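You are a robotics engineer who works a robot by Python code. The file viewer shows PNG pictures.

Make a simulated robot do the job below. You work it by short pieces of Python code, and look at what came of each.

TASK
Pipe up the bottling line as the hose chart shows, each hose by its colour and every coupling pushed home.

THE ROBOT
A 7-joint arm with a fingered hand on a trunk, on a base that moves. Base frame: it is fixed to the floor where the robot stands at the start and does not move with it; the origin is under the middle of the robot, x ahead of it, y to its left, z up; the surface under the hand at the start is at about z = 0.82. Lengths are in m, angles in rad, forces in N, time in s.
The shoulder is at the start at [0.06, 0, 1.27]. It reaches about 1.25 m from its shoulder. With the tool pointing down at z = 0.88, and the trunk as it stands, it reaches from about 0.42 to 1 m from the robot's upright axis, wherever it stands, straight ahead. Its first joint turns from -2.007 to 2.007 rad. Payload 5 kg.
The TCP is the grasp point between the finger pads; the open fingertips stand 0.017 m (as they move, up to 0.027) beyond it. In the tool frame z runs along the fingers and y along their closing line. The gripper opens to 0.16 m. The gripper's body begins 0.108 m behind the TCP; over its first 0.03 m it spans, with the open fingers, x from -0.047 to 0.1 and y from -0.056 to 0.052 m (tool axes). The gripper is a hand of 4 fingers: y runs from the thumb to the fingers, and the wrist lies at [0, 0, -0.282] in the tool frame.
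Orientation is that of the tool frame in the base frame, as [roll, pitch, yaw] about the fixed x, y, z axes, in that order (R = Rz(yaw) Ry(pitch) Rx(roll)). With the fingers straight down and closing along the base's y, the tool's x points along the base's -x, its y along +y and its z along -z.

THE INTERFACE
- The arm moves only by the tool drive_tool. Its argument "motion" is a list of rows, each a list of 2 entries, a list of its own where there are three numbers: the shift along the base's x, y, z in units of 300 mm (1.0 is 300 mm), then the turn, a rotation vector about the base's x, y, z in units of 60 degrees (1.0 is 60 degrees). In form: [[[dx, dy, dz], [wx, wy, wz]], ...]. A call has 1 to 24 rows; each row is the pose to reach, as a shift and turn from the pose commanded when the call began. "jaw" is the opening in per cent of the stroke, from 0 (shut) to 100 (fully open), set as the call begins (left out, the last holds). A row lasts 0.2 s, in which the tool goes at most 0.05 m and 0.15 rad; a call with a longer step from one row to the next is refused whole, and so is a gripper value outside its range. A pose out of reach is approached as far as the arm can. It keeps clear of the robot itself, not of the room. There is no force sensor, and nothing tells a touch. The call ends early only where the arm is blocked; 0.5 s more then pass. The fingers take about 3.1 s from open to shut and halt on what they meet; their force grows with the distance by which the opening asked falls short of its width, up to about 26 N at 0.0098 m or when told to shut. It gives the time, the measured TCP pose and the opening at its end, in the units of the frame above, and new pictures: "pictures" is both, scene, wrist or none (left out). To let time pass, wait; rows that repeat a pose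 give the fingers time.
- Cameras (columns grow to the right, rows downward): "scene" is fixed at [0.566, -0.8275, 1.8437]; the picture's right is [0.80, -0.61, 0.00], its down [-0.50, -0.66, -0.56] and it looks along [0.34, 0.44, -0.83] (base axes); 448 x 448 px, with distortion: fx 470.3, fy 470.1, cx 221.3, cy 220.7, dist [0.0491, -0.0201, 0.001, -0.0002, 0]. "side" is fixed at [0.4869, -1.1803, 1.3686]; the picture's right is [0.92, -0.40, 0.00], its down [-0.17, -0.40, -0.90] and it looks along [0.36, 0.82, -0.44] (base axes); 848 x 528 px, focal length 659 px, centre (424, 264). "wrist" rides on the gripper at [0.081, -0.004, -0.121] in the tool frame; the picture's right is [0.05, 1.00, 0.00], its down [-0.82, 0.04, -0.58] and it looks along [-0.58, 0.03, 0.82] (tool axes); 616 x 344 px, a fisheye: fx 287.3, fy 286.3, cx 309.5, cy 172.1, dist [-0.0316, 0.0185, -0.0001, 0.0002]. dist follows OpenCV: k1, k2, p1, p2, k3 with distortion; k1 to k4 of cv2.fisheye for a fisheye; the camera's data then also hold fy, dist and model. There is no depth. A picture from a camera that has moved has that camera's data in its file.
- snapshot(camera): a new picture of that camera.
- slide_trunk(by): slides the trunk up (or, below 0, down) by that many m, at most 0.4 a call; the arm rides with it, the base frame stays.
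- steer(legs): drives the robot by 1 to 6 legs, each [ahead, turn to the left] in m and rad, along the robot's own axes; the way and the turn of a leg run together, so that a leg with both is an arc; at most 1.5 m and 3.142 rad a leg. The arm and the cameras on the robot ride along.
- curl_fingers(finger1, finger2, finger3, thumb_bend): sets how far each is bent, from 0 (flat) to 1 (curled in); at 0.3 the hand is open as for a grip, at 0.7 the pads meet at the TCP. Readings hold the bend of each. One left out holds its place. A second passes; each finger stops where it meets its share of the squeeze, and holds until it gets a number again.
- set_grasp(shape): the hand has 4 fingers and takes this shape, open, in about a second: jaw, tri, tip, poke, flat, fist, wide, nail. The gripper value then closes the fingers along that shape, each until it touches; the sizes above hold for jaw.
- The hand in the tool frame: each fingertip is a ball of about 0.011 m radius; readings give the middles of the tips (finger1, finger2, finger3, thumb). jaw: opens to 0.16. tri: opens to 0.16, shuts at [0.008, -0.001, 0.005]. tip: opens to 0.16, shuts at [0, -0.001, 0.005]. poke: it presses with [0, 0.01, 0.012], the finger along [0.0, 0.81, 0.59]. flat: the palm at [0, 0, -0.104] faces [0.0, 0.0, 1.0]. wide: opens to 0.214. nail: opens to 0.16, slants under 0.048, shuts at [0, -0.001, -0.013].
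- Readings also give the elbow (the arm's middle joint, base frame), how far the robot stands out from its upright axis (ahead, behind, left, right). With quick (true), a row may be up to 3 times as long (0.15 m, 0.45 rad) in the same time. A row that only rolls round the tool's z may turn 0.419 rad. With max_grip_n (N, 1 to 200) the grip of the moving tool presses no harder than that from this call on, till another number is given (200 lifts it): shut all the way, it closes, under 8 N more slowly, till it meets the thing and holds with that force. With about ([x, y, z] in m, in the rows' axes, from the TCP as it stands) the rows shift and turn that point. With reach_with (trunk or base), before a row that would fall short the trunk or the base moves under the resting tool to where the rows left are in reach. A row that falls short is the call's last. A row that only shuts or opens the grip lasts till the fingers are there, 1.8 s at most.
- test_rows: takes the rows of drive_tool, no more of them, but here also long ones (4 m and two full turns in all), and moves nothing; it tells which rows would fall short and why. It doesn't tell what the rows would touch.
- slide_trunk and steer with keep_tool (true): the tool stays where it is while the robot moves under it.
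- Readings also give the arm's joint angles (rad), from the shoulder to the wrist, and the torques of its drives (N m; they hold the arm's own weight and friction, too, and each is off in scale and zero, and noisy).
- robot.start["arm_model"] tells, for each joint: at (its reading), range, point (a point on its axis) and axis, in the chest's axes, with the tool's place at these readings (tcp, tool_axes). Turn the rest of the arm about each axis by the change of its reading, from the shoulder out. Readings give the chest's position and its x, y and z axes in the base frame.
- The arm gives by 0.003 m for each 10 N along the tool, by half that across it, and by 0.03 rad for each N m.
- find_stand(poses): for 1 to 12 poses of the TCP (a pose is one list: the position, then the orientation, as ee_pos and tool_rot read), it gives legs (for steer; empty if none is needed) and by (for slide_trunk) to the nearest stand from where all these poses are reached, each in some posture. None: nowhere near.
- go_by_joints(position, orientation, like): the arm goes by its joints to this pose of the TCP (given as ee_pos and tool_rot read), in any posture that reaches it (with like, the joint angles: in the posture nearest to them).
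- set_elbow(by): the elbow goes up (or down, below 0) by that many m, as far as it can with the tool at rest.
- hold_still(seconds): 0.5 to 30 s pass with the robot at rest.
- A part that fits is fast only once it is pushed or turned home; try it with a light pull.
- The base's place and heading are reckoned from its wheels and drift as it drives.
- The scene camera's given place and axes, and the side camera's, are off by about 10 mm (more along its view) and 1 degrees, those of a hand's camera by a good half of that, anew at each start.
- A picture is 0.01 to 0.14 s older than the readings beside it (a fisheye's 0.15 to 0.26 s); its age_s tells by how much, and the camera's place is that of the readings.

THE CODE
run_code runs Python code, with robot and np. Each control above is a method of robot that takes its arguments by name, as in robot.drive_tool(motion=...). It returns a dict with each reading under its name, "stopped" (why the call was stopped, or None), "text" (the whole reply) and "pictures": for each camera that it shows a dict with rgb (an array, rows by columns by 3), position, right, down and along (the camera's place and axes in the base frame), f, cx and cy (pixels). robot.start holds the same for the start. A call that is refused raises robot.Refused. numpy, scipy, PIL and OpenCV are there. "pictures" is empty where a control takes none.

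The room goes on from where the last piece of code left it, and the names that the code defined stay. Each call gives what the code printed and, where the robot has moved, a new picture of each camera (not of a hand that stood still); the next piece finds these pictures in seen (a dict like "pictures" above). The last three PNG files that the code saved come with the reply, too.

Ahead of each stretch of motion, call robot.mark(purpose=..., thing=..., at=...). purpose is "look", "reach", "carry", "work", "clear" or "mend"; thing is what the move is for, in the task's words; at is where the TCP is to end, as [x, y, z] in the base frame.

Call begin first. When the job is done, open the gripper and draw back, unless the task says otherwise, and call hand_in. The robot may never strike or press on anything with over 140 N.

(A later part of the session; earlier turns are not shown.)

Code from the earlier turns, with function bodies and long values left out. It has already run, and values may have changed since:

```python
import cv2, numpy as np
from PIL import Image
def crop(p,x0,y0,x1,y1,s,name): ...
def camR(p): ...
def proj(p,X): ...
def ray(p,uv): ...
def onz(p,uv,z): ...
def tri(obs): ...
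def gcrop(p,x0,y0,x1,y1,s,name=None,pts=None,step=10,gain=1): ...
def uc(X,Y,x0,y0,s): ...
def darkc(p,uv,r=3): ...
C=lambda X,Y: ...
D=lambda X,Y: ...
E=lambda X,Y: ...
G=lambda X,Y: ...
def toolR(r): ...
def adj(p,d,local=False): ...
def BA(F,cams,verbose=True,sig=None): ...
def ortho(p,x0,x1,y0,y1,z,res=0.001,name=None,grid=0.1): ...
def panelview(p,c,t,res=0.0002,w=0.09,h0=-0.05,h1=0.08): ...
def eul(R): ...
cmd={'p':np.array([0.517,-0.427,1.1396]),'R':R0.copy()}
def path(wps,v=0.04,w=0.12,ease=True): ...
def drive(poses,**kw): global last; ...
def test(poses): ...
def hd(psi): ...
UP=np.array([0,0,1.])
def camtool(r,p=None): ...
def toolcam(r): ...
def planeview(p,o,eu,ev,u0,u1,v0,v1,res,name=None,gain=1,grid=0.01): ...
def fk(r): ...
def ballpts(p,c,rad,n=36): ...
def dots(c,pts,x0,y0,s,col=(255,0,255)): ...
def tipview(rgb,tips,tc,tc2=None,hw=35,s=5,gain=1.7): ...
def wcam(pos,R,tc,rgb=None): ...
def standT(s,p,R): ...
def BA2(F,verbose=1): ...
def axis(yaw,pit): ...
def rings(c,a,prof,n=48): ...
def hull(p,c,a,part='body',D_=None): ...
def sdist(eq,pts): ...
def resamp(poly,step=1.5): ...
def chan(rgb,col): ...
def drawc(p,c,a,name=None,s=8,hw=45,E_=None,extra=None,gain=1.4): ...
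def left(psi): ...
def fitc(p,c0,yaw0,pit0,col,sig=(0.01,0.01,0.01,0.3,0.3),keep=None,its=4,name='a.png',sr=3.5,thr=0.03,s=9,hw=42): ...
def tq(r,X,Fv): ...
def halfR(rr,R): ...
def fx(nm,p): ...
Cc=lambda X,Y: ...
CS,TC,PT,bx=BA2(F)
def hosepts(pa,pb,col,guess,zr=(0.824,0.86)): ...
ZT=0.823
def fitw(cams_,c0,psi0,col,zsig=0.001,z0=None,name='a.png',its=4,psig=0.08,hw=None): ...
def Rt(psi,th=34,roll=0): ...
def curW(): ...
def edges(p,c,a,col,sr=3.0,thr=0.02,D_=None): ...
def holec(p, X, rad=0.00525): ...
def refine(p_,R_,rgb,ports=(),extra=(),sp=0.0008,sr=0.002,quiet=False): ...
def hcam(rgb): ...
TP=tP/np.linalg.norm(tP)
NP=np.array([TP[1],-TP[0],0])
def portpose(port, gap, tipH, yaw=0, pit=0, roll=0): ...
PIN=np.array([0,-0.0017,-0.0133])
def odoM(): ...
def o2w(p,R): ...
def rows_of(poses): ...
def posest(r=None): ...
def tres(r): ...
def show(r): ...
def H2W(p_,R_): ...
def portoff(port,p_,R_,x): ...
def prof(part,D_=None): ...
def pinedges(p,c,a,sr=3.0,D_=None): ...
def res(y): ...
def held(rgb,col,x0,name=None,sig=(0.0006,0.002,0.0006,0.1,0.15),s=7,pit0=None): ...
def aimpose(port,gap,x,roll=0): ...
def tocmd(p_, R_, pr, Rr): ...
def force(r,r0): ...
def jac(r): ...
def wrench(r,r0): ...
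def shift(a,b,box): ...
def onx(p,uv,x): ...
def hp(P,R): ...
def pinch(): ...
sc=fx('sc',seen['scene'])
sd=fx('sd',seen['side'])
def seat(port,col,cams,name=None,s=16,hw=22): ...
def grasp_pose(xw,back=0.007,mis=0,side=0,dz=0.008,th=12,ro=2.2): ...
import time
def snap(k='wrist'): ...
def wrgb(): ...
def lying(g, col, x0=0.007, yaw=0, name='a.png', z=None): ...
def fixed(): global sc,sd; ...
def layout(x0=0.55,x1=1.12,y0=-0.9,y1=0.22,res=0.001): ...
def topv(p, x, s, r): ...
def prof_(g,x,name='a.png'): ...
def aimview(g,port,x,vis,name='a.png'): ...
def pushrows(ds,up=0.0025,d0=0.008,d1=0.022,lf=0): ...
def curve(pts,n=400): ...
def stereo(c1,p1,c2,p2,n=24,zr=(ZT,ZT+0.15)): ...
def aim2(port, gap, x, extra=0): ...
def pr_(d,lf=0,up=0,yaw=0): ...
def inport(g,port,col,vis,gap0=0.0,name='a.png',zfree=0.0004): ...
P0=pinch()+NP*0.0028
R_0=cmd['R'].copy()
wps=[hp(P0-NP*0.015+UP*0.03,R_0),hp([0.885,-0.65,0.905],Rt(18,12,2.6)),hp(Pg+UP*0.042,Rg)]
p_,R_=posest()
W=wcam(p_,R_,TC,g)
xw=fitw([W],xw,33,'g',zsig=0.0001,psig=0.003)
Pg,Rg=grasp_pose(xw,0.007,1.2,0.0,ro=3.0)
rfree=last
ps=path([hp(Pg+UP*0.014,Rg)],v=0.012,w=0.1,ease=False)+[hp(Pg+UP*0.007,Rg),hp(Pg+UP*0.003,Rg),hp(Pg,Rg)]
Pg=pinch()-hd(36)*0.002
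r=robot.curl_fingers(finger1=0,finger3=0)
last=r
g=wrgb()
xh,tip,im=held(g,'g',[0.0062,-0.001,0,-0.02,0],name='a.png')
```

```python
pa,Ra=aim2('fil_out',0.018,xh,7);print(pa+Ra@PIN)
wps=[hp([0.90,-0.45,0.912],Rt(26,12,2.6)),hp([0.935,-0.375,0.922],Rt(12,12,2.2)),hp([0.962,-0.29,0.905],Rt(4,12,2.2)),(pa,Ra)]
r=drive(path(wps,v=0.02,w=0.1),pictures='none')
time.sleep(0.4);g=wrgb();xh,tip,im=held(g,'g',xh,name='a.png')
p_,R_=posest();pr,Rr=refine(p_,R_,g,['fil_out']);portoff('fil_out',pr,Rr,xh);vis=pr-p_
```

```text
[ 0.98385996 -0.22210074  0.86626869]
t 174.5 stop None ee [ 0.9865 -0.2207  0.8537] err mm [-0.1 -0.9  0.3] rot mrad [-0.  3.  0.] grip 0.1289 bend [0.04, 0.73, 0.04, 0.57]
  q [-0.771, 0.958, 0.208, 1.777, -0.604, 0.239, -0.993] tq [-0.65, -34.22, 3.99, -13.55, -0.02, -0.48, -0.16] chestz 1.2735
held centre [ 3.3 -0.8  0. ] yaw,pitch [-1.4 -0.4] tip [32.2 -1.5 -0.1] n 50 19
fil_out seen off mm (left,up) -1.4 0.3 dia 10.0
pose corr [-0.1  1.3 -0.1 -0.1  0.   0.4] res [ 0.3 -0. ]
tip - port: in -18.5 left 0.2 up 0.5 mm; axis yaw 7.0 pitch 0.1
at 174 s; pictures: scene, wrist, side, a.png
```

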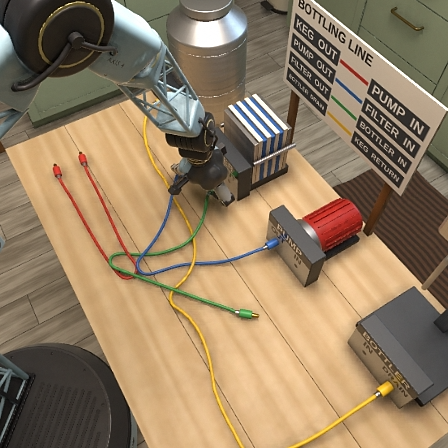

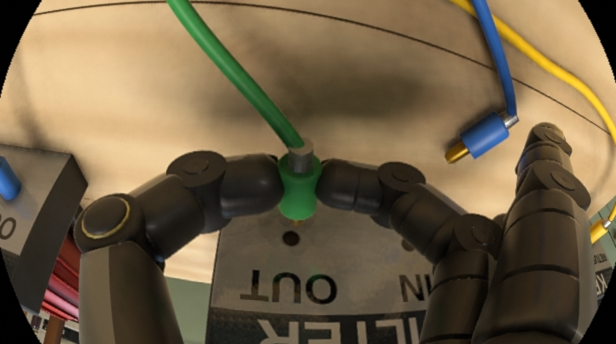

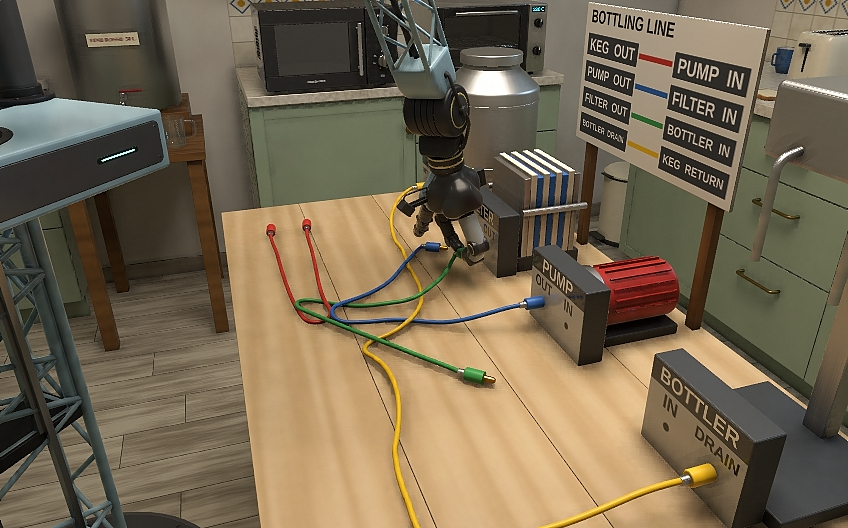

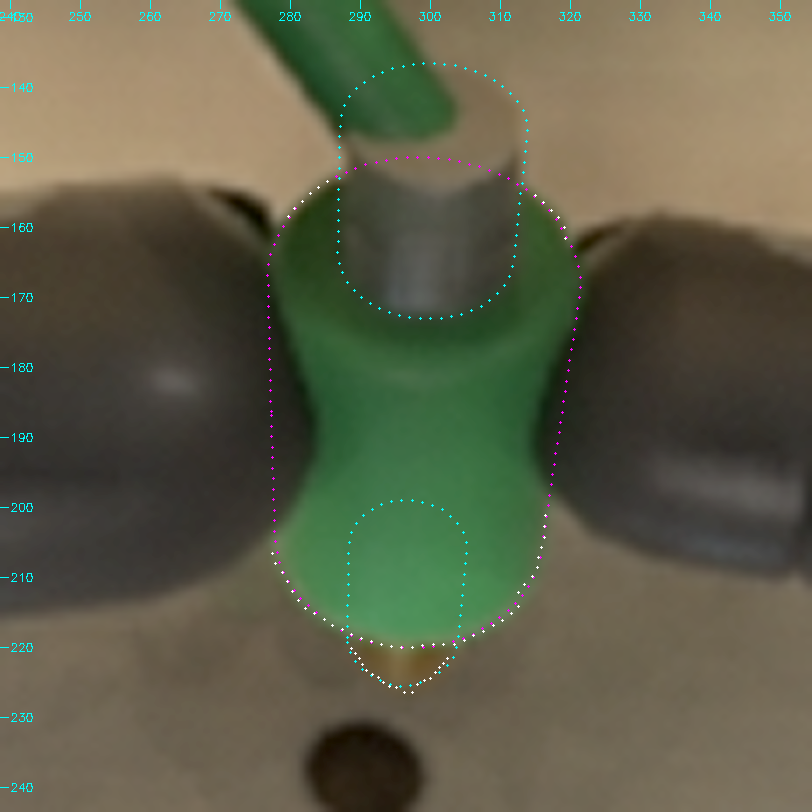

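```python
PA,RA=pinch(),cmd['R'].copy()
robot.mark(purpose='work',thing='green coupling into FILTER OUT',at=pr_(0.027,0.004)[0].tolist())
r=drive([pr_(d,-0.0002,-0.0002) for d in(0.005,0.011,0.0155)],pictures='none');rfree=r
time.sleep(0.4);g=wrgb();p_,R_=posest();portoff('fil_out',p_+vis,R_,xh);aimview(g,'fil_out',xh,vis)
```

```text
t 175.5 stop None ee [ 1.0013 -0.2227  0.8531] err mm [-0.8 -1.  -0.1] rot mrad [-1.  5. -3.] grip 0.1289 bend [0.04, 0.73, 0.04, 0.57]
  q [-0.754, 0.977, 0.23, 1.731, -0.6, 0.271, -1.011] tq [0.12, -34.28, 4.6, -14.35, -0.21, -0.63, -0.14] chestz 1.2735
tip - port: in -3.7 left -0.3 up -0.2 mm; axis yaw 6.8 pitch 0.1
at 176 s; pictures: scene, wrist, side, a.png
```

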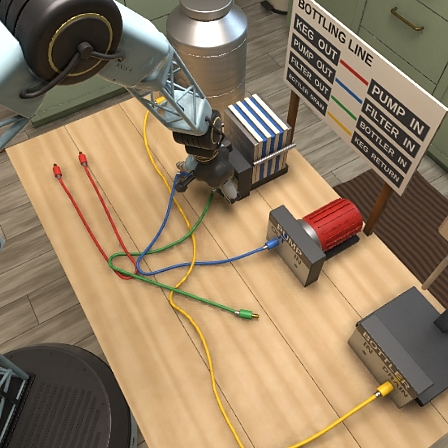

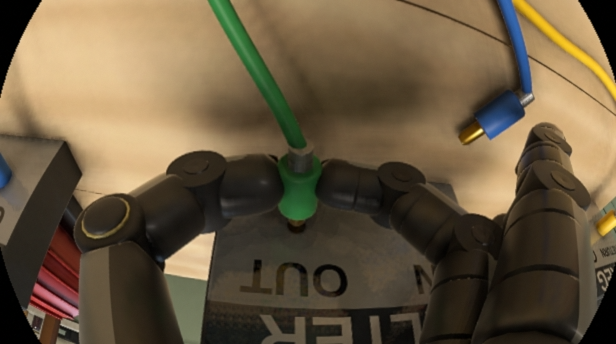

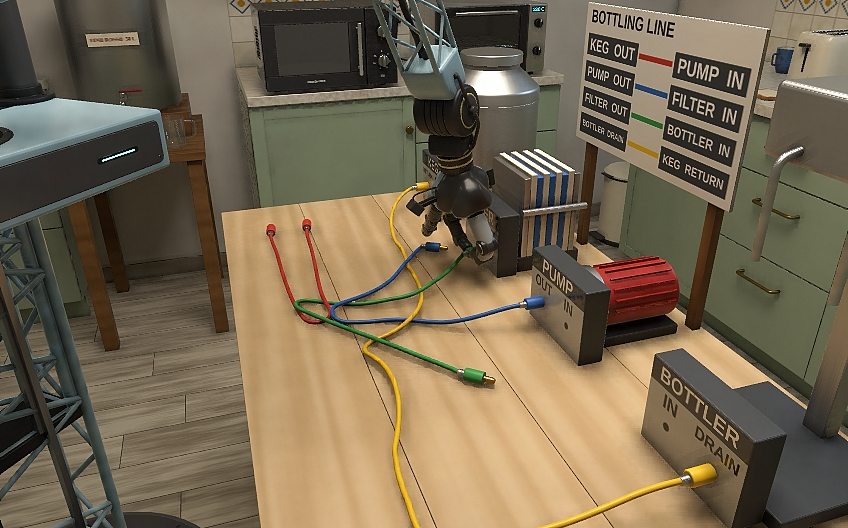

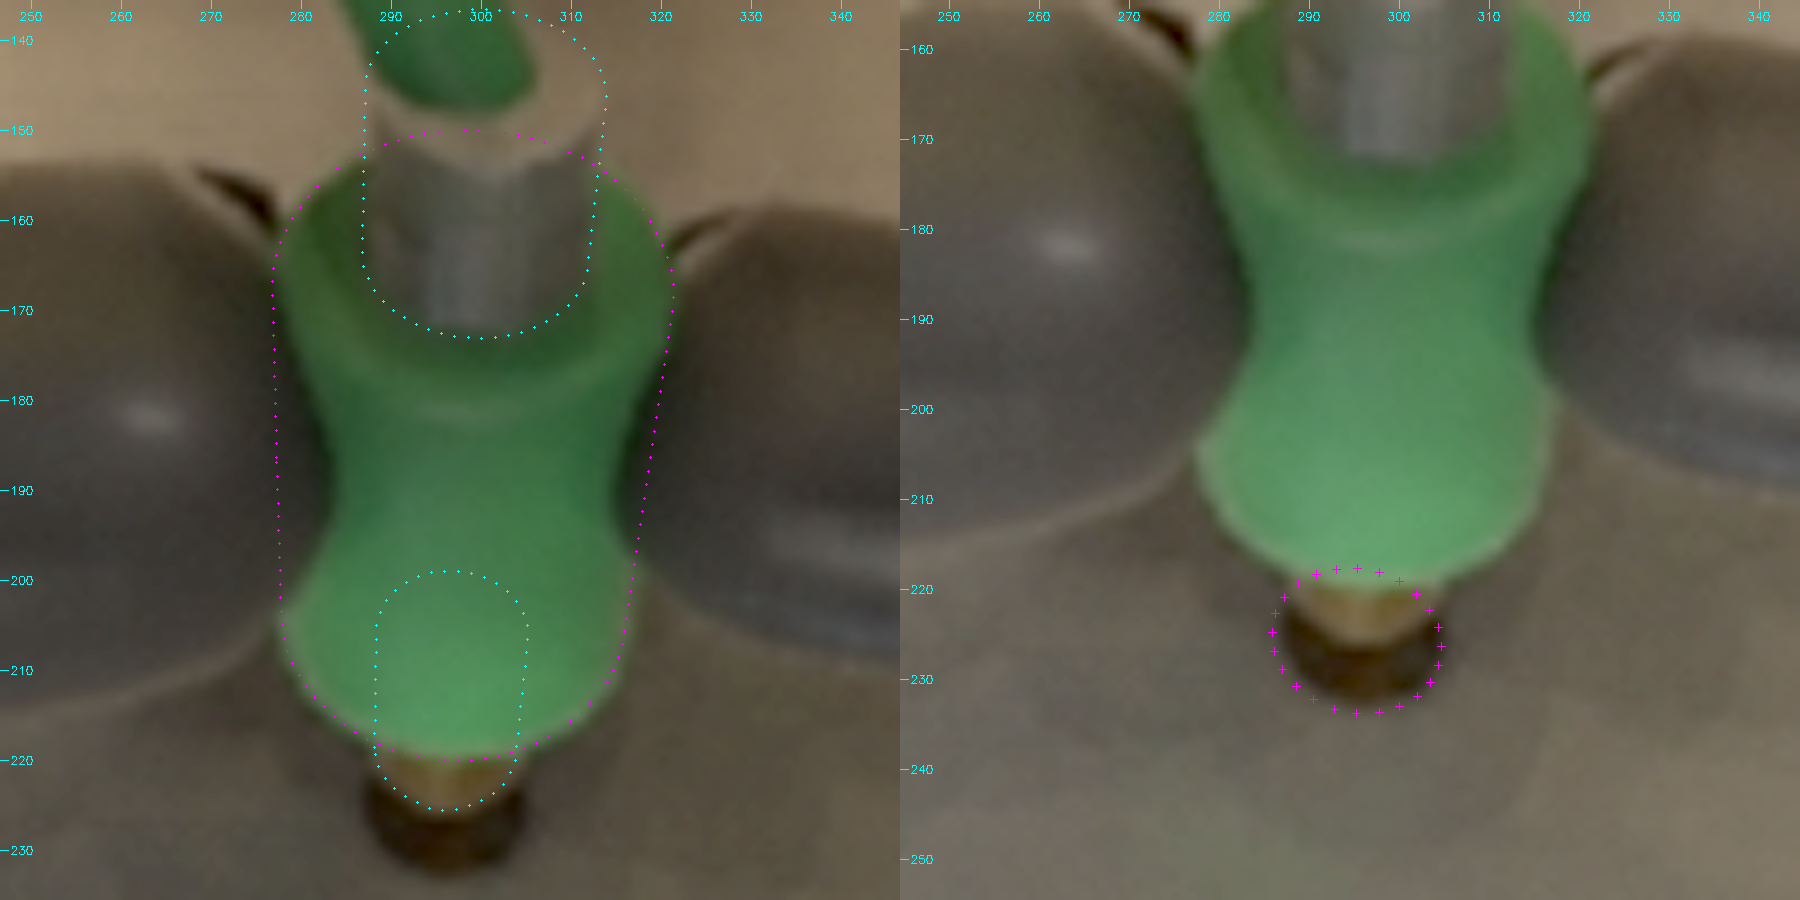

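```python
r=drive([pr_(0.0195,0.0002,0.0002),pr_(0.023,0.001,0.0005),pr_(0.026,0.0028,0.0007),pr_(0.029,0.0042,0.0008),pr_(0.0305,0.0046,0.001)],pictures='none');wrench(r,rfree)
time.sleep(0.3);g=wrgb();p_,R_=posest();portoff('fil_out',p_+vis,R_,xh);aimview(g,'fil_out',xh,vis);inport(g,'fil_out','g',vis,0.007,name='b.png');
```

```text
t 176.7 stop None ee [ 1.0129 -0.2213  0.8553] err mm [-4.6 -2.9  0.9] rot mrad [-1.  3. -6.] grip 0.1289 bend [0.04, 0.73, 0.04, 0.57]
  q [-0.749, 0.988, 0.243, 1.7, -0.597, 0.297, -1.016] tq [-2.36, -37.78, 7.35, -25.12, -0.34, -4.91, -0.26] chestz 1.2743
F(in,left,up) [-20.1  -6.2   5.2] M about pinch [-0.75 -1.34 -0.24] d [ -2.5  -3.1   2.5 -10.5  -0.1  -4.3  -0.1]
tip - port: in 7.7 left 2.2 up 2.1 mm; axis yaw 6.7 pitch 0.1
gap 4.5 left -1.0 up 0.3 yaw 5.8 pit 0.4 | centre from pinch (in,left,up) [ 5.4 -0.1 -1.6] 91
at 177 s; pictures: scene, wrist, side, a.png, b.png
```

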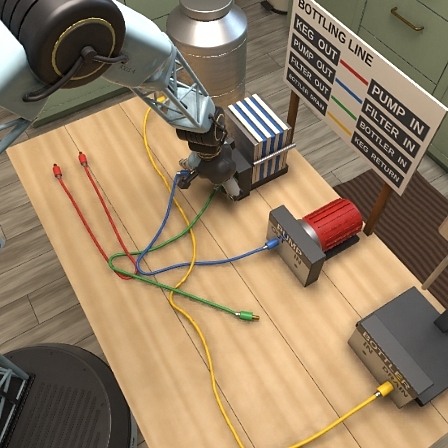

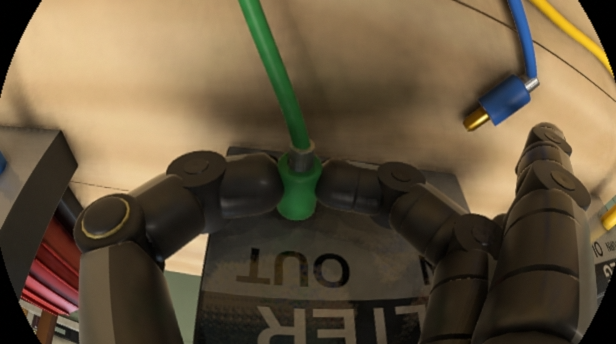

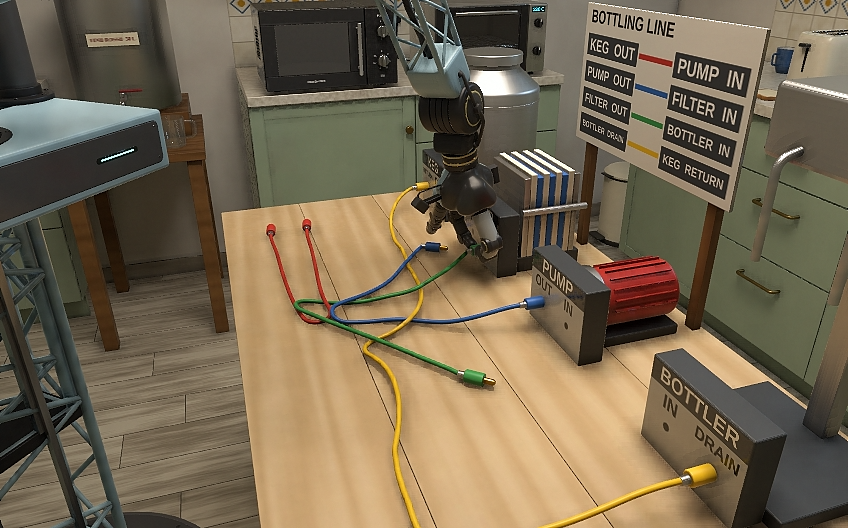

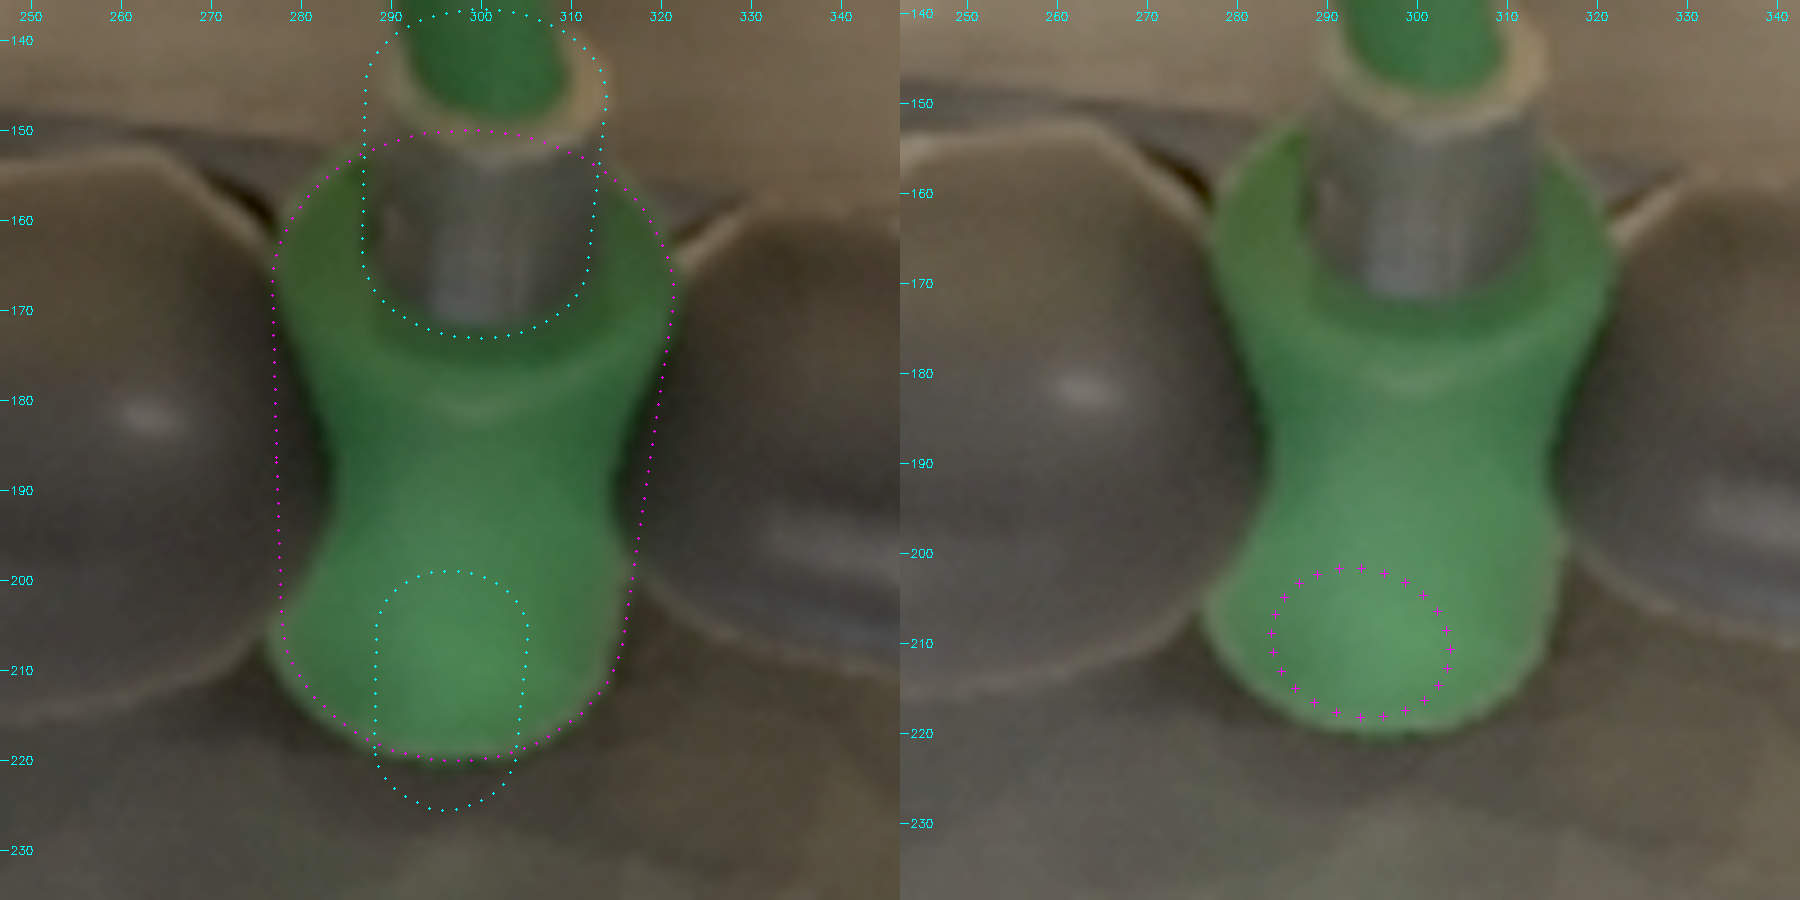

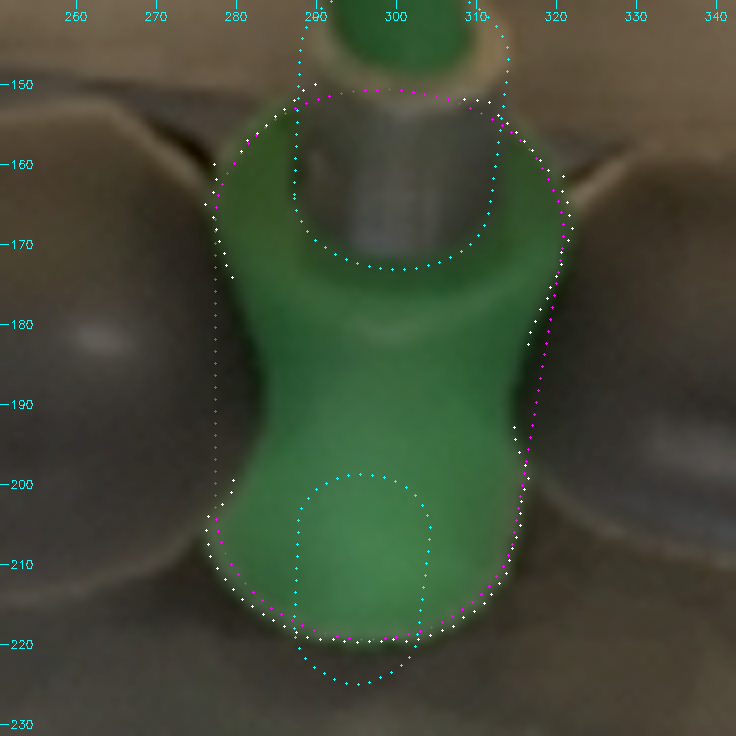

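```python
robot.mark(purpose='work',thing='push green coupling home in FILTER OUT',at=pr_(0.013,0.0045)[0].tolist())
drive([pr_(0.0268,0.0035,0.001)],pictures='none')
drive([pr_(0.0268,0.0035,0.001)],jaw=15,pictures='none')
r=drive([pr_(0.022,0.004,0.001),pr_(0.014,0.0042,0.0008),pr_(0.007,0.0042,0.0006),pr_(0.005,0.0042,0.0006)],pictures='none');rfree=r
time.sleep(0.3);g=wrgb();inport(g,'fil_out','g',vis,0.007);
```

```text
t 177.1 stop None ee [ 1.0127 -0.2211  0.8554] err mm [-1. -2.  1.] rot mrad [-0.  1. -8.] grip 0.1289 bend [0.04, 0.73, 0.04, 0.57]
  q [-0.75, 0.986, 0.239, 1.703, -0.597, 0.291, -1.014] tq [-3.14, -36.68, 7.04, -18.87, -0.29, -3.1, -0.24] chestz 1.2743
t 178.5 stop None ee [ 1.0135 -0.2201  0.8542] err mm [-0.1 -1.  -0.2] rot mrad [-1.  1. -0.] grip 0.0253 bend [0.04, 0.69, 0.02, 0.53]
  q [-0.749, 0.99, 0.244, 1.698, -0.599, 0.297, -1.019] tq [-0.68, -34.87, 4.54, -13.4, -0.09, -0.6, 0.01] chestz 1.2739
t 179.7 stop None ee [ 0.9931 -0.2147  0.8552] err mm [1.  1.5 1.2] rot mrad [-1.  1. -0.] grip 0.0244 bend [0.01, 0.7, 0.02, 0.55]
  q [-0.775, 0.963, 0.216, 1.759, -0.602, 0.251, -0.99] tq [-0.63, -34.39, 3.71, -13.44, -0.08, -0.54, -0.11] chestz 1.2739
gap 6.4 left 0.8 up 0.2 yaw -0.0 pit 0.1 | centre from pinch (in,left,up) [23.8 -2.8 -1.6] 88
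at 180 s; pictures: scene, wrist, side, a.png
```

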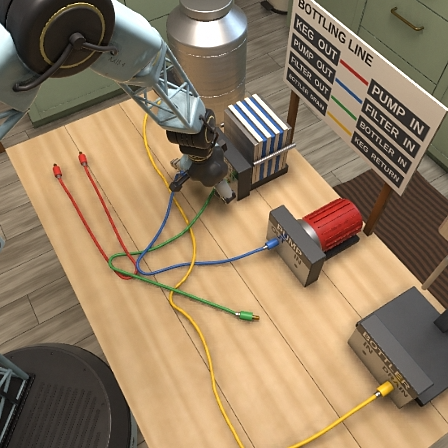

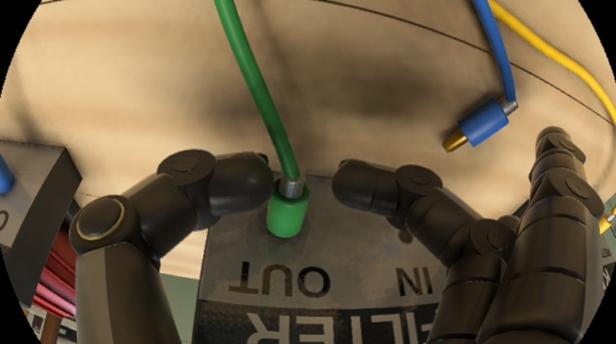

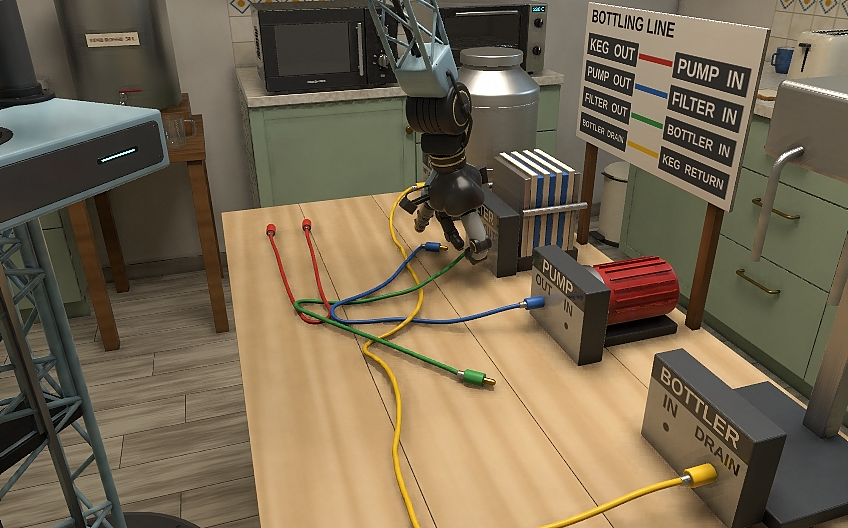

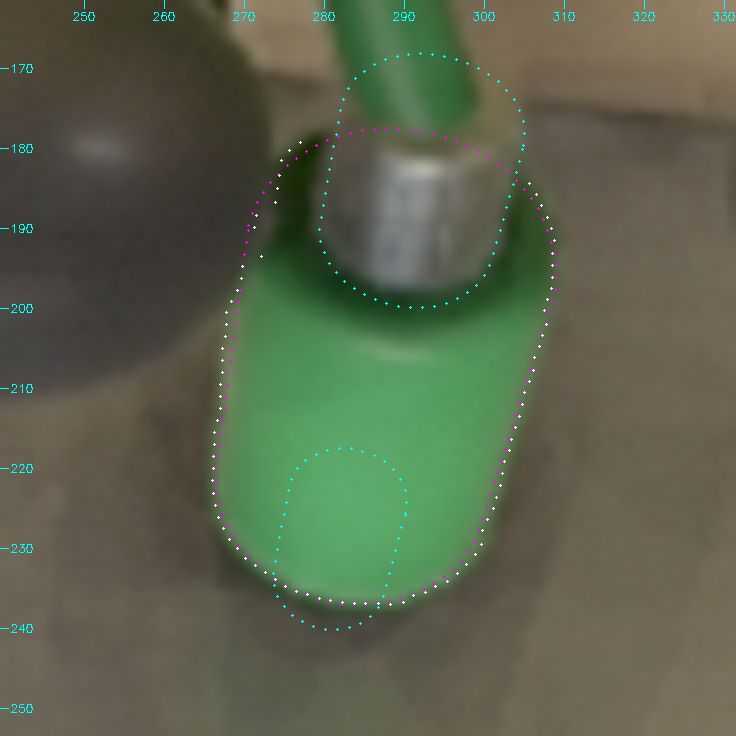

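```python
r=drive([pr_(0.0045,0.0024,0)]*7,jaw=0,pictures='none');rfree=r
time.sleep(0.2);g0=wrgb()
r=drive([pr_(d,0.0026,u) for d,u in((0.0075,0),(0.0105,0),(0.0135,0.0003),(0.0165,0.0005),(0.0185,0.0005))],pictures='none');wrench(r,rfree)
time.sleep(0.3);g=wrgb();fixed()
Image.fromarray(np.hstack([gcrop({'rgb':g0},220,130,380,320,5,gain=1.4),gcrop({'rgb':g},220,130,380,320,5,gain=1.4)])).save('c.png')
p_,R_=posest();print('pinch to face',(PT['fil_out']-(p_+vis+R_@PIN))@NP)
```

```text
t 181.6 stop None ee [ 0.9931 -0.2169  0.8545] err mm [1.7 1.  1.1] rot mrad [-1.  2.  1.] grip 0.0022 bend [0.16, 0.74, 0.16, 0.59]
  q [-0.771, 0.963, 0.216, 1.759, -0.604, 0.251, -0.991] tq [-0.48, -33.78, 4.12, -14.04, -0.21, -1.11, -0.04] chestz 1.2739
t 182.9 stop None ee [ 0.9945 -0.2189  0.8526] err mm [-10.8   0.3  -1.3] rot mrad [-3. 10. -8.] grip 0.0022 bend [0.27, 0.74, 0.26, 0.86]
  q [-0.763, 0.976, 0.225, 1.74, -0.6, 0.271, -0.997] tq [0.92, -42.96, 4.12, -38.99, -0.95, -9.25, -0.18] chestz 1.2758
F(in,left,up) [-46.4  -5.5   9.4] M about pinch [-1.64 -3.54 -0.52] d [  1.4  -9.   -0.2 -24.9  -0.7  -8.2  -0.1]
pinch to face 0.042814685585775565
at 183 s; pictures: scene, wrist, side, c.png
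```

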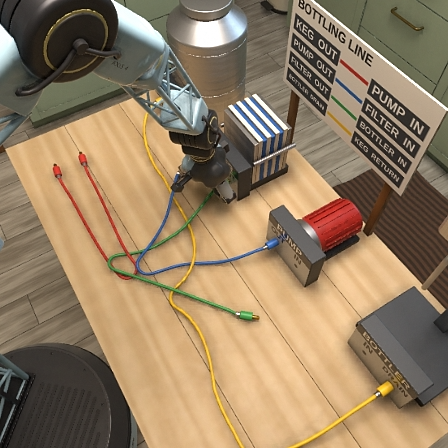

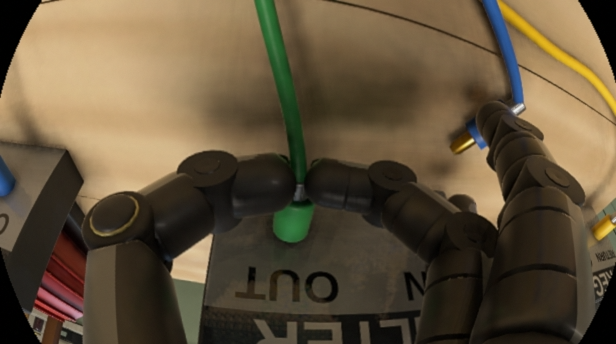

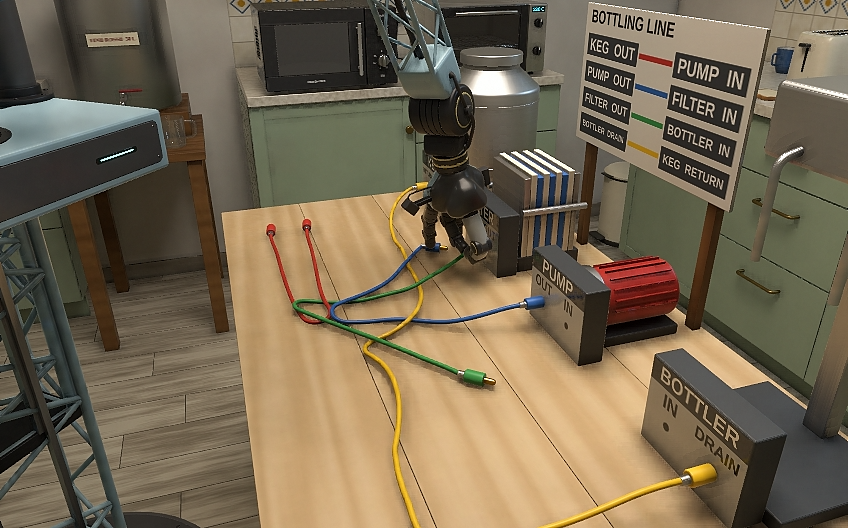

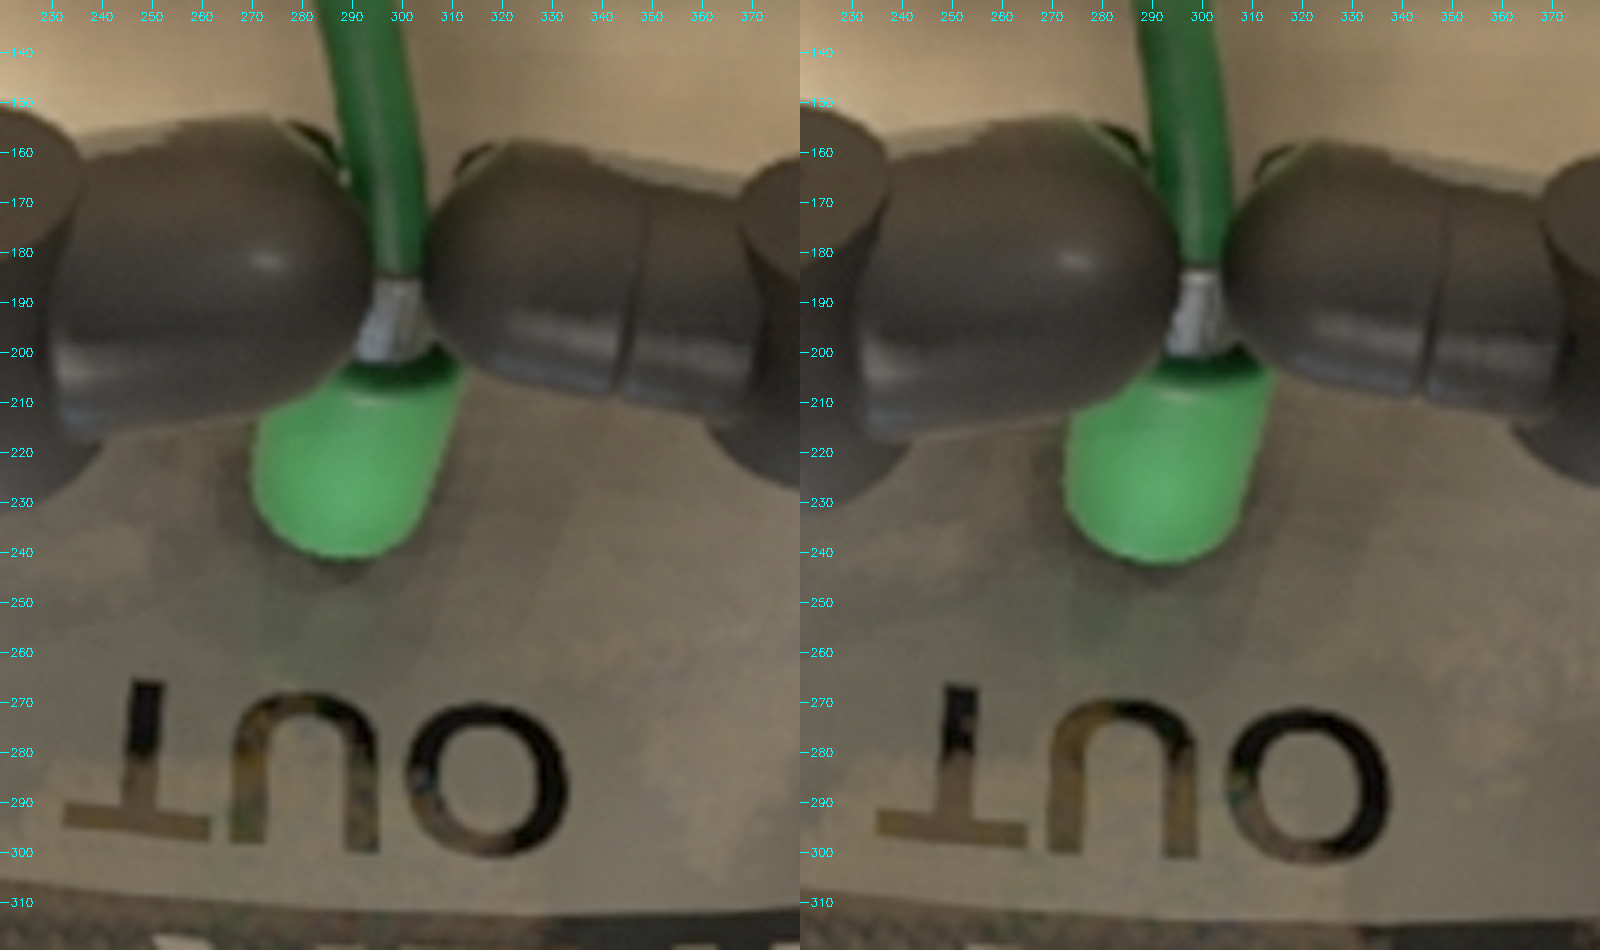

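```python
r=drive([pr_(0.0165,0.0034,0.002),pr_(0.0165,0.004,0.0035)],pictures='none');wrench(r,rfree)
time.sleep(0.3);g1=g;g=wrgb();fixed()
Image.fromarray(np.hstack([gcrop({'rgb':g1},220,130,380,320,5,gain=1.4),gcrop({'rgb':g},220,130,380,320,5,gain=1.4)])).save('c.png')
p_,R_=posest();print('pinch from port (in,left,up)',(np.array([NP,TP,UP])@((p_+vis+R_@PIN)-PT['fil_out'])*1e3).round(1))
```

```text
t 183.5 stop None ee [ 0.9991 -0.2173  0.8553] err mm [-4.4  0.3 -1.6] rot mrad [-2.  6. -5.] grip 0.0016 bend [0.27, 0.74, 0.26, 0.86]
  q [-0.764, 0.972, 0.229, 1.737, -0.6, 0.274, -0.998] tq [-0.27, -38.4, 6.19, -25.27, -0.4, -4.54, -0.22] chestz 1.2742
F(in,left,up) [-21.8  -3.5   2.2] M about pinch [-1.29 -2.97 -0.6 ] d [  0.2  -4.4   1.9 -11.1  -0.2  -3.4  -0.2]
pinch from port (in,left,up) [-38.4   1.7   1.9]
at 184 s; pictures: scene, wrist, side, c.png
```

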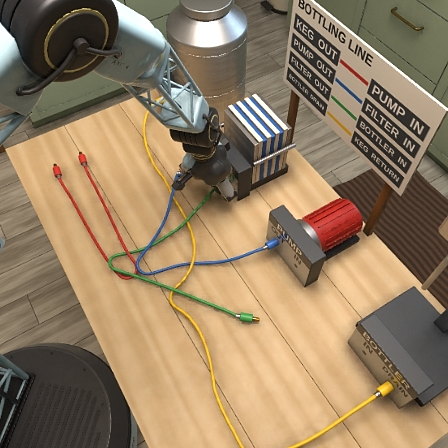

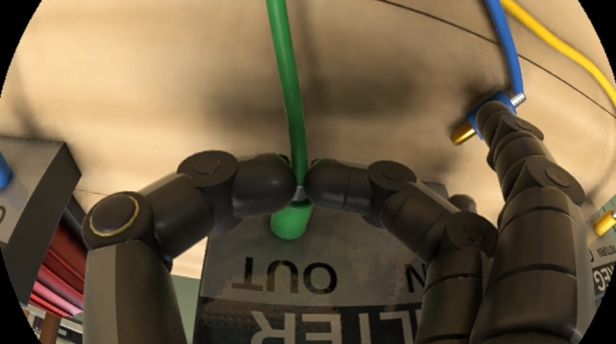

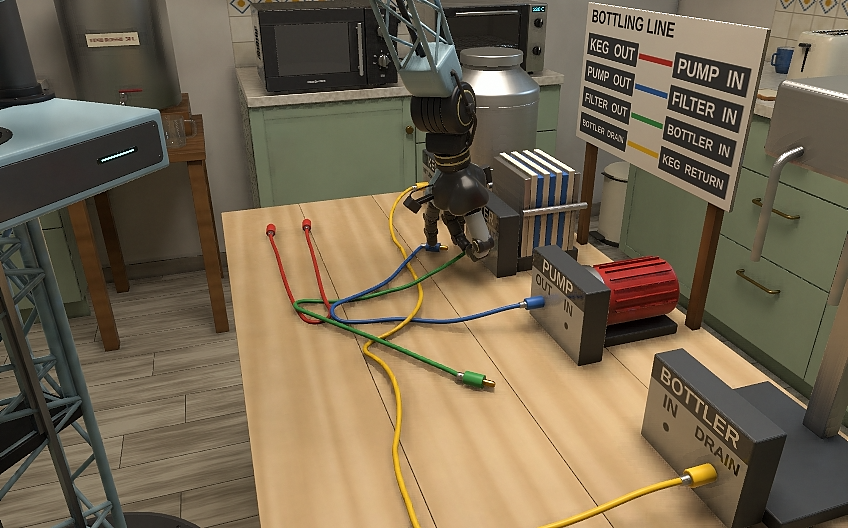

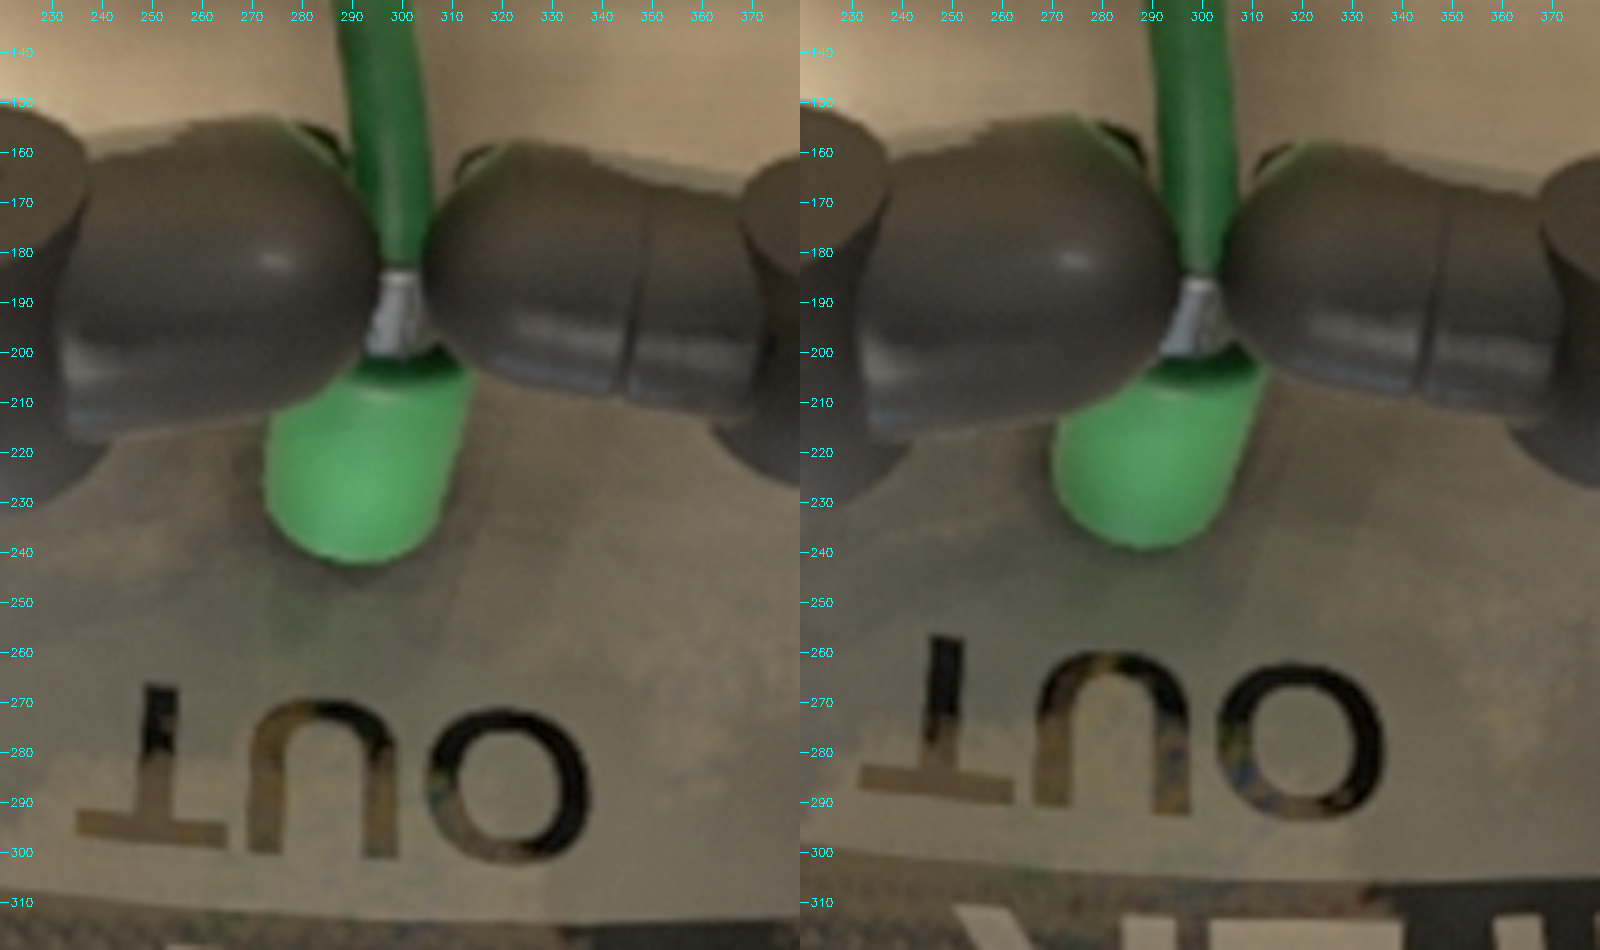

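```python
def pport(port):
    p_,R_=posest();v=np.array([NP,TP,UP])@((p_+vis+R_@PIN)-PT[port])*1e3;print('pinch from port (in,left,up)',v.round(1));return v
r=drive([pr_(0.0185,0.0038,0.0032)],pictures='none');wrench(r,rfree);pport('fil_out');time.sleep(0.3);g1=wrgb()
r=drive([pr_(0.013,0.0034,0.002),pr_(0.008,0.003,0.0012)],pictures='none');wrench(r,rfree);pport('fil_out');time.sleep(0.3);g2=wrgb()
for a,b in((g,g1),(g1,g2)):print(shift({'rgb':a},{'rgb':b},(225,250,345,300)),shift({'rgb':a},{'rgb':b},(268,212,312,246)))
layout()
a=ortho(sc,0.90,1.08,-0.2,0.0,ZT+0.009,0.0003,grid=0.02);b=ortho(wcam(*posest(),TC,g2),0.90,1.08,-0.2,0.0,ZT+0.009,0.0003,grid=0.02)
Image.fromarray(np.hstack([a,b])).save('c.png')
```

```text
t 184.1 stop None ee [ 0.9992 -0.2175  0.8551] err mm [-6.2  0.5 -1.5] rot mrad [-1.  9. -6.] grip 0.0017 bend [0.27, 0.74, 0.26, 0.86]
  q [-0.761, 0.974, 0.23, 1.733, -0.6, 0.278, -1.0] tq [-0.76, -39.25, 5.57, -27.9, -0.5, -5.84, -0.23] chestz 1.2743
F(in,left,up) [-25.7  -4.1   4.3] M about pinch [-1.34 -2.34 -0.54] d [ -0.3  -5.2   1.2 -13.7  -0.3  -4.7  -0.2]
pinch from port (in,left,up) [-38.3   1.6   1.7]
t 184.7 stop None ee [ 0.998  -0.2174  0.8561] err mm [3.1 0.3 1.5] rot mrad [-1.  2. -3.] grip 0.0011 bend [0.27, 0.75, 0.26, 0.86]
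  q [-0.766, 0.967, 0.223, 1.747, -0.604, 0.262, -0.995] tq [-1.74, -32.13, 5.7, -8.13, 0.1, 0.86, -0.13] chestz 1.2749
F(in,left,up) [10.6  0.3 -3.6] M about pinch [-0.03 -0.04 -0.14] d [-1.3  1.8  1.5  6.   0.3  2.  -0.1]
pinch from port (in,left,up) [-39.6   1.5   2.7]
[-0.38 -0.54] [-0.2 -0.3]
[-0.25  0.31] [-0.36  0.46]
at 185 s; pictures: scene, wrist, side, b.png, c.png
```

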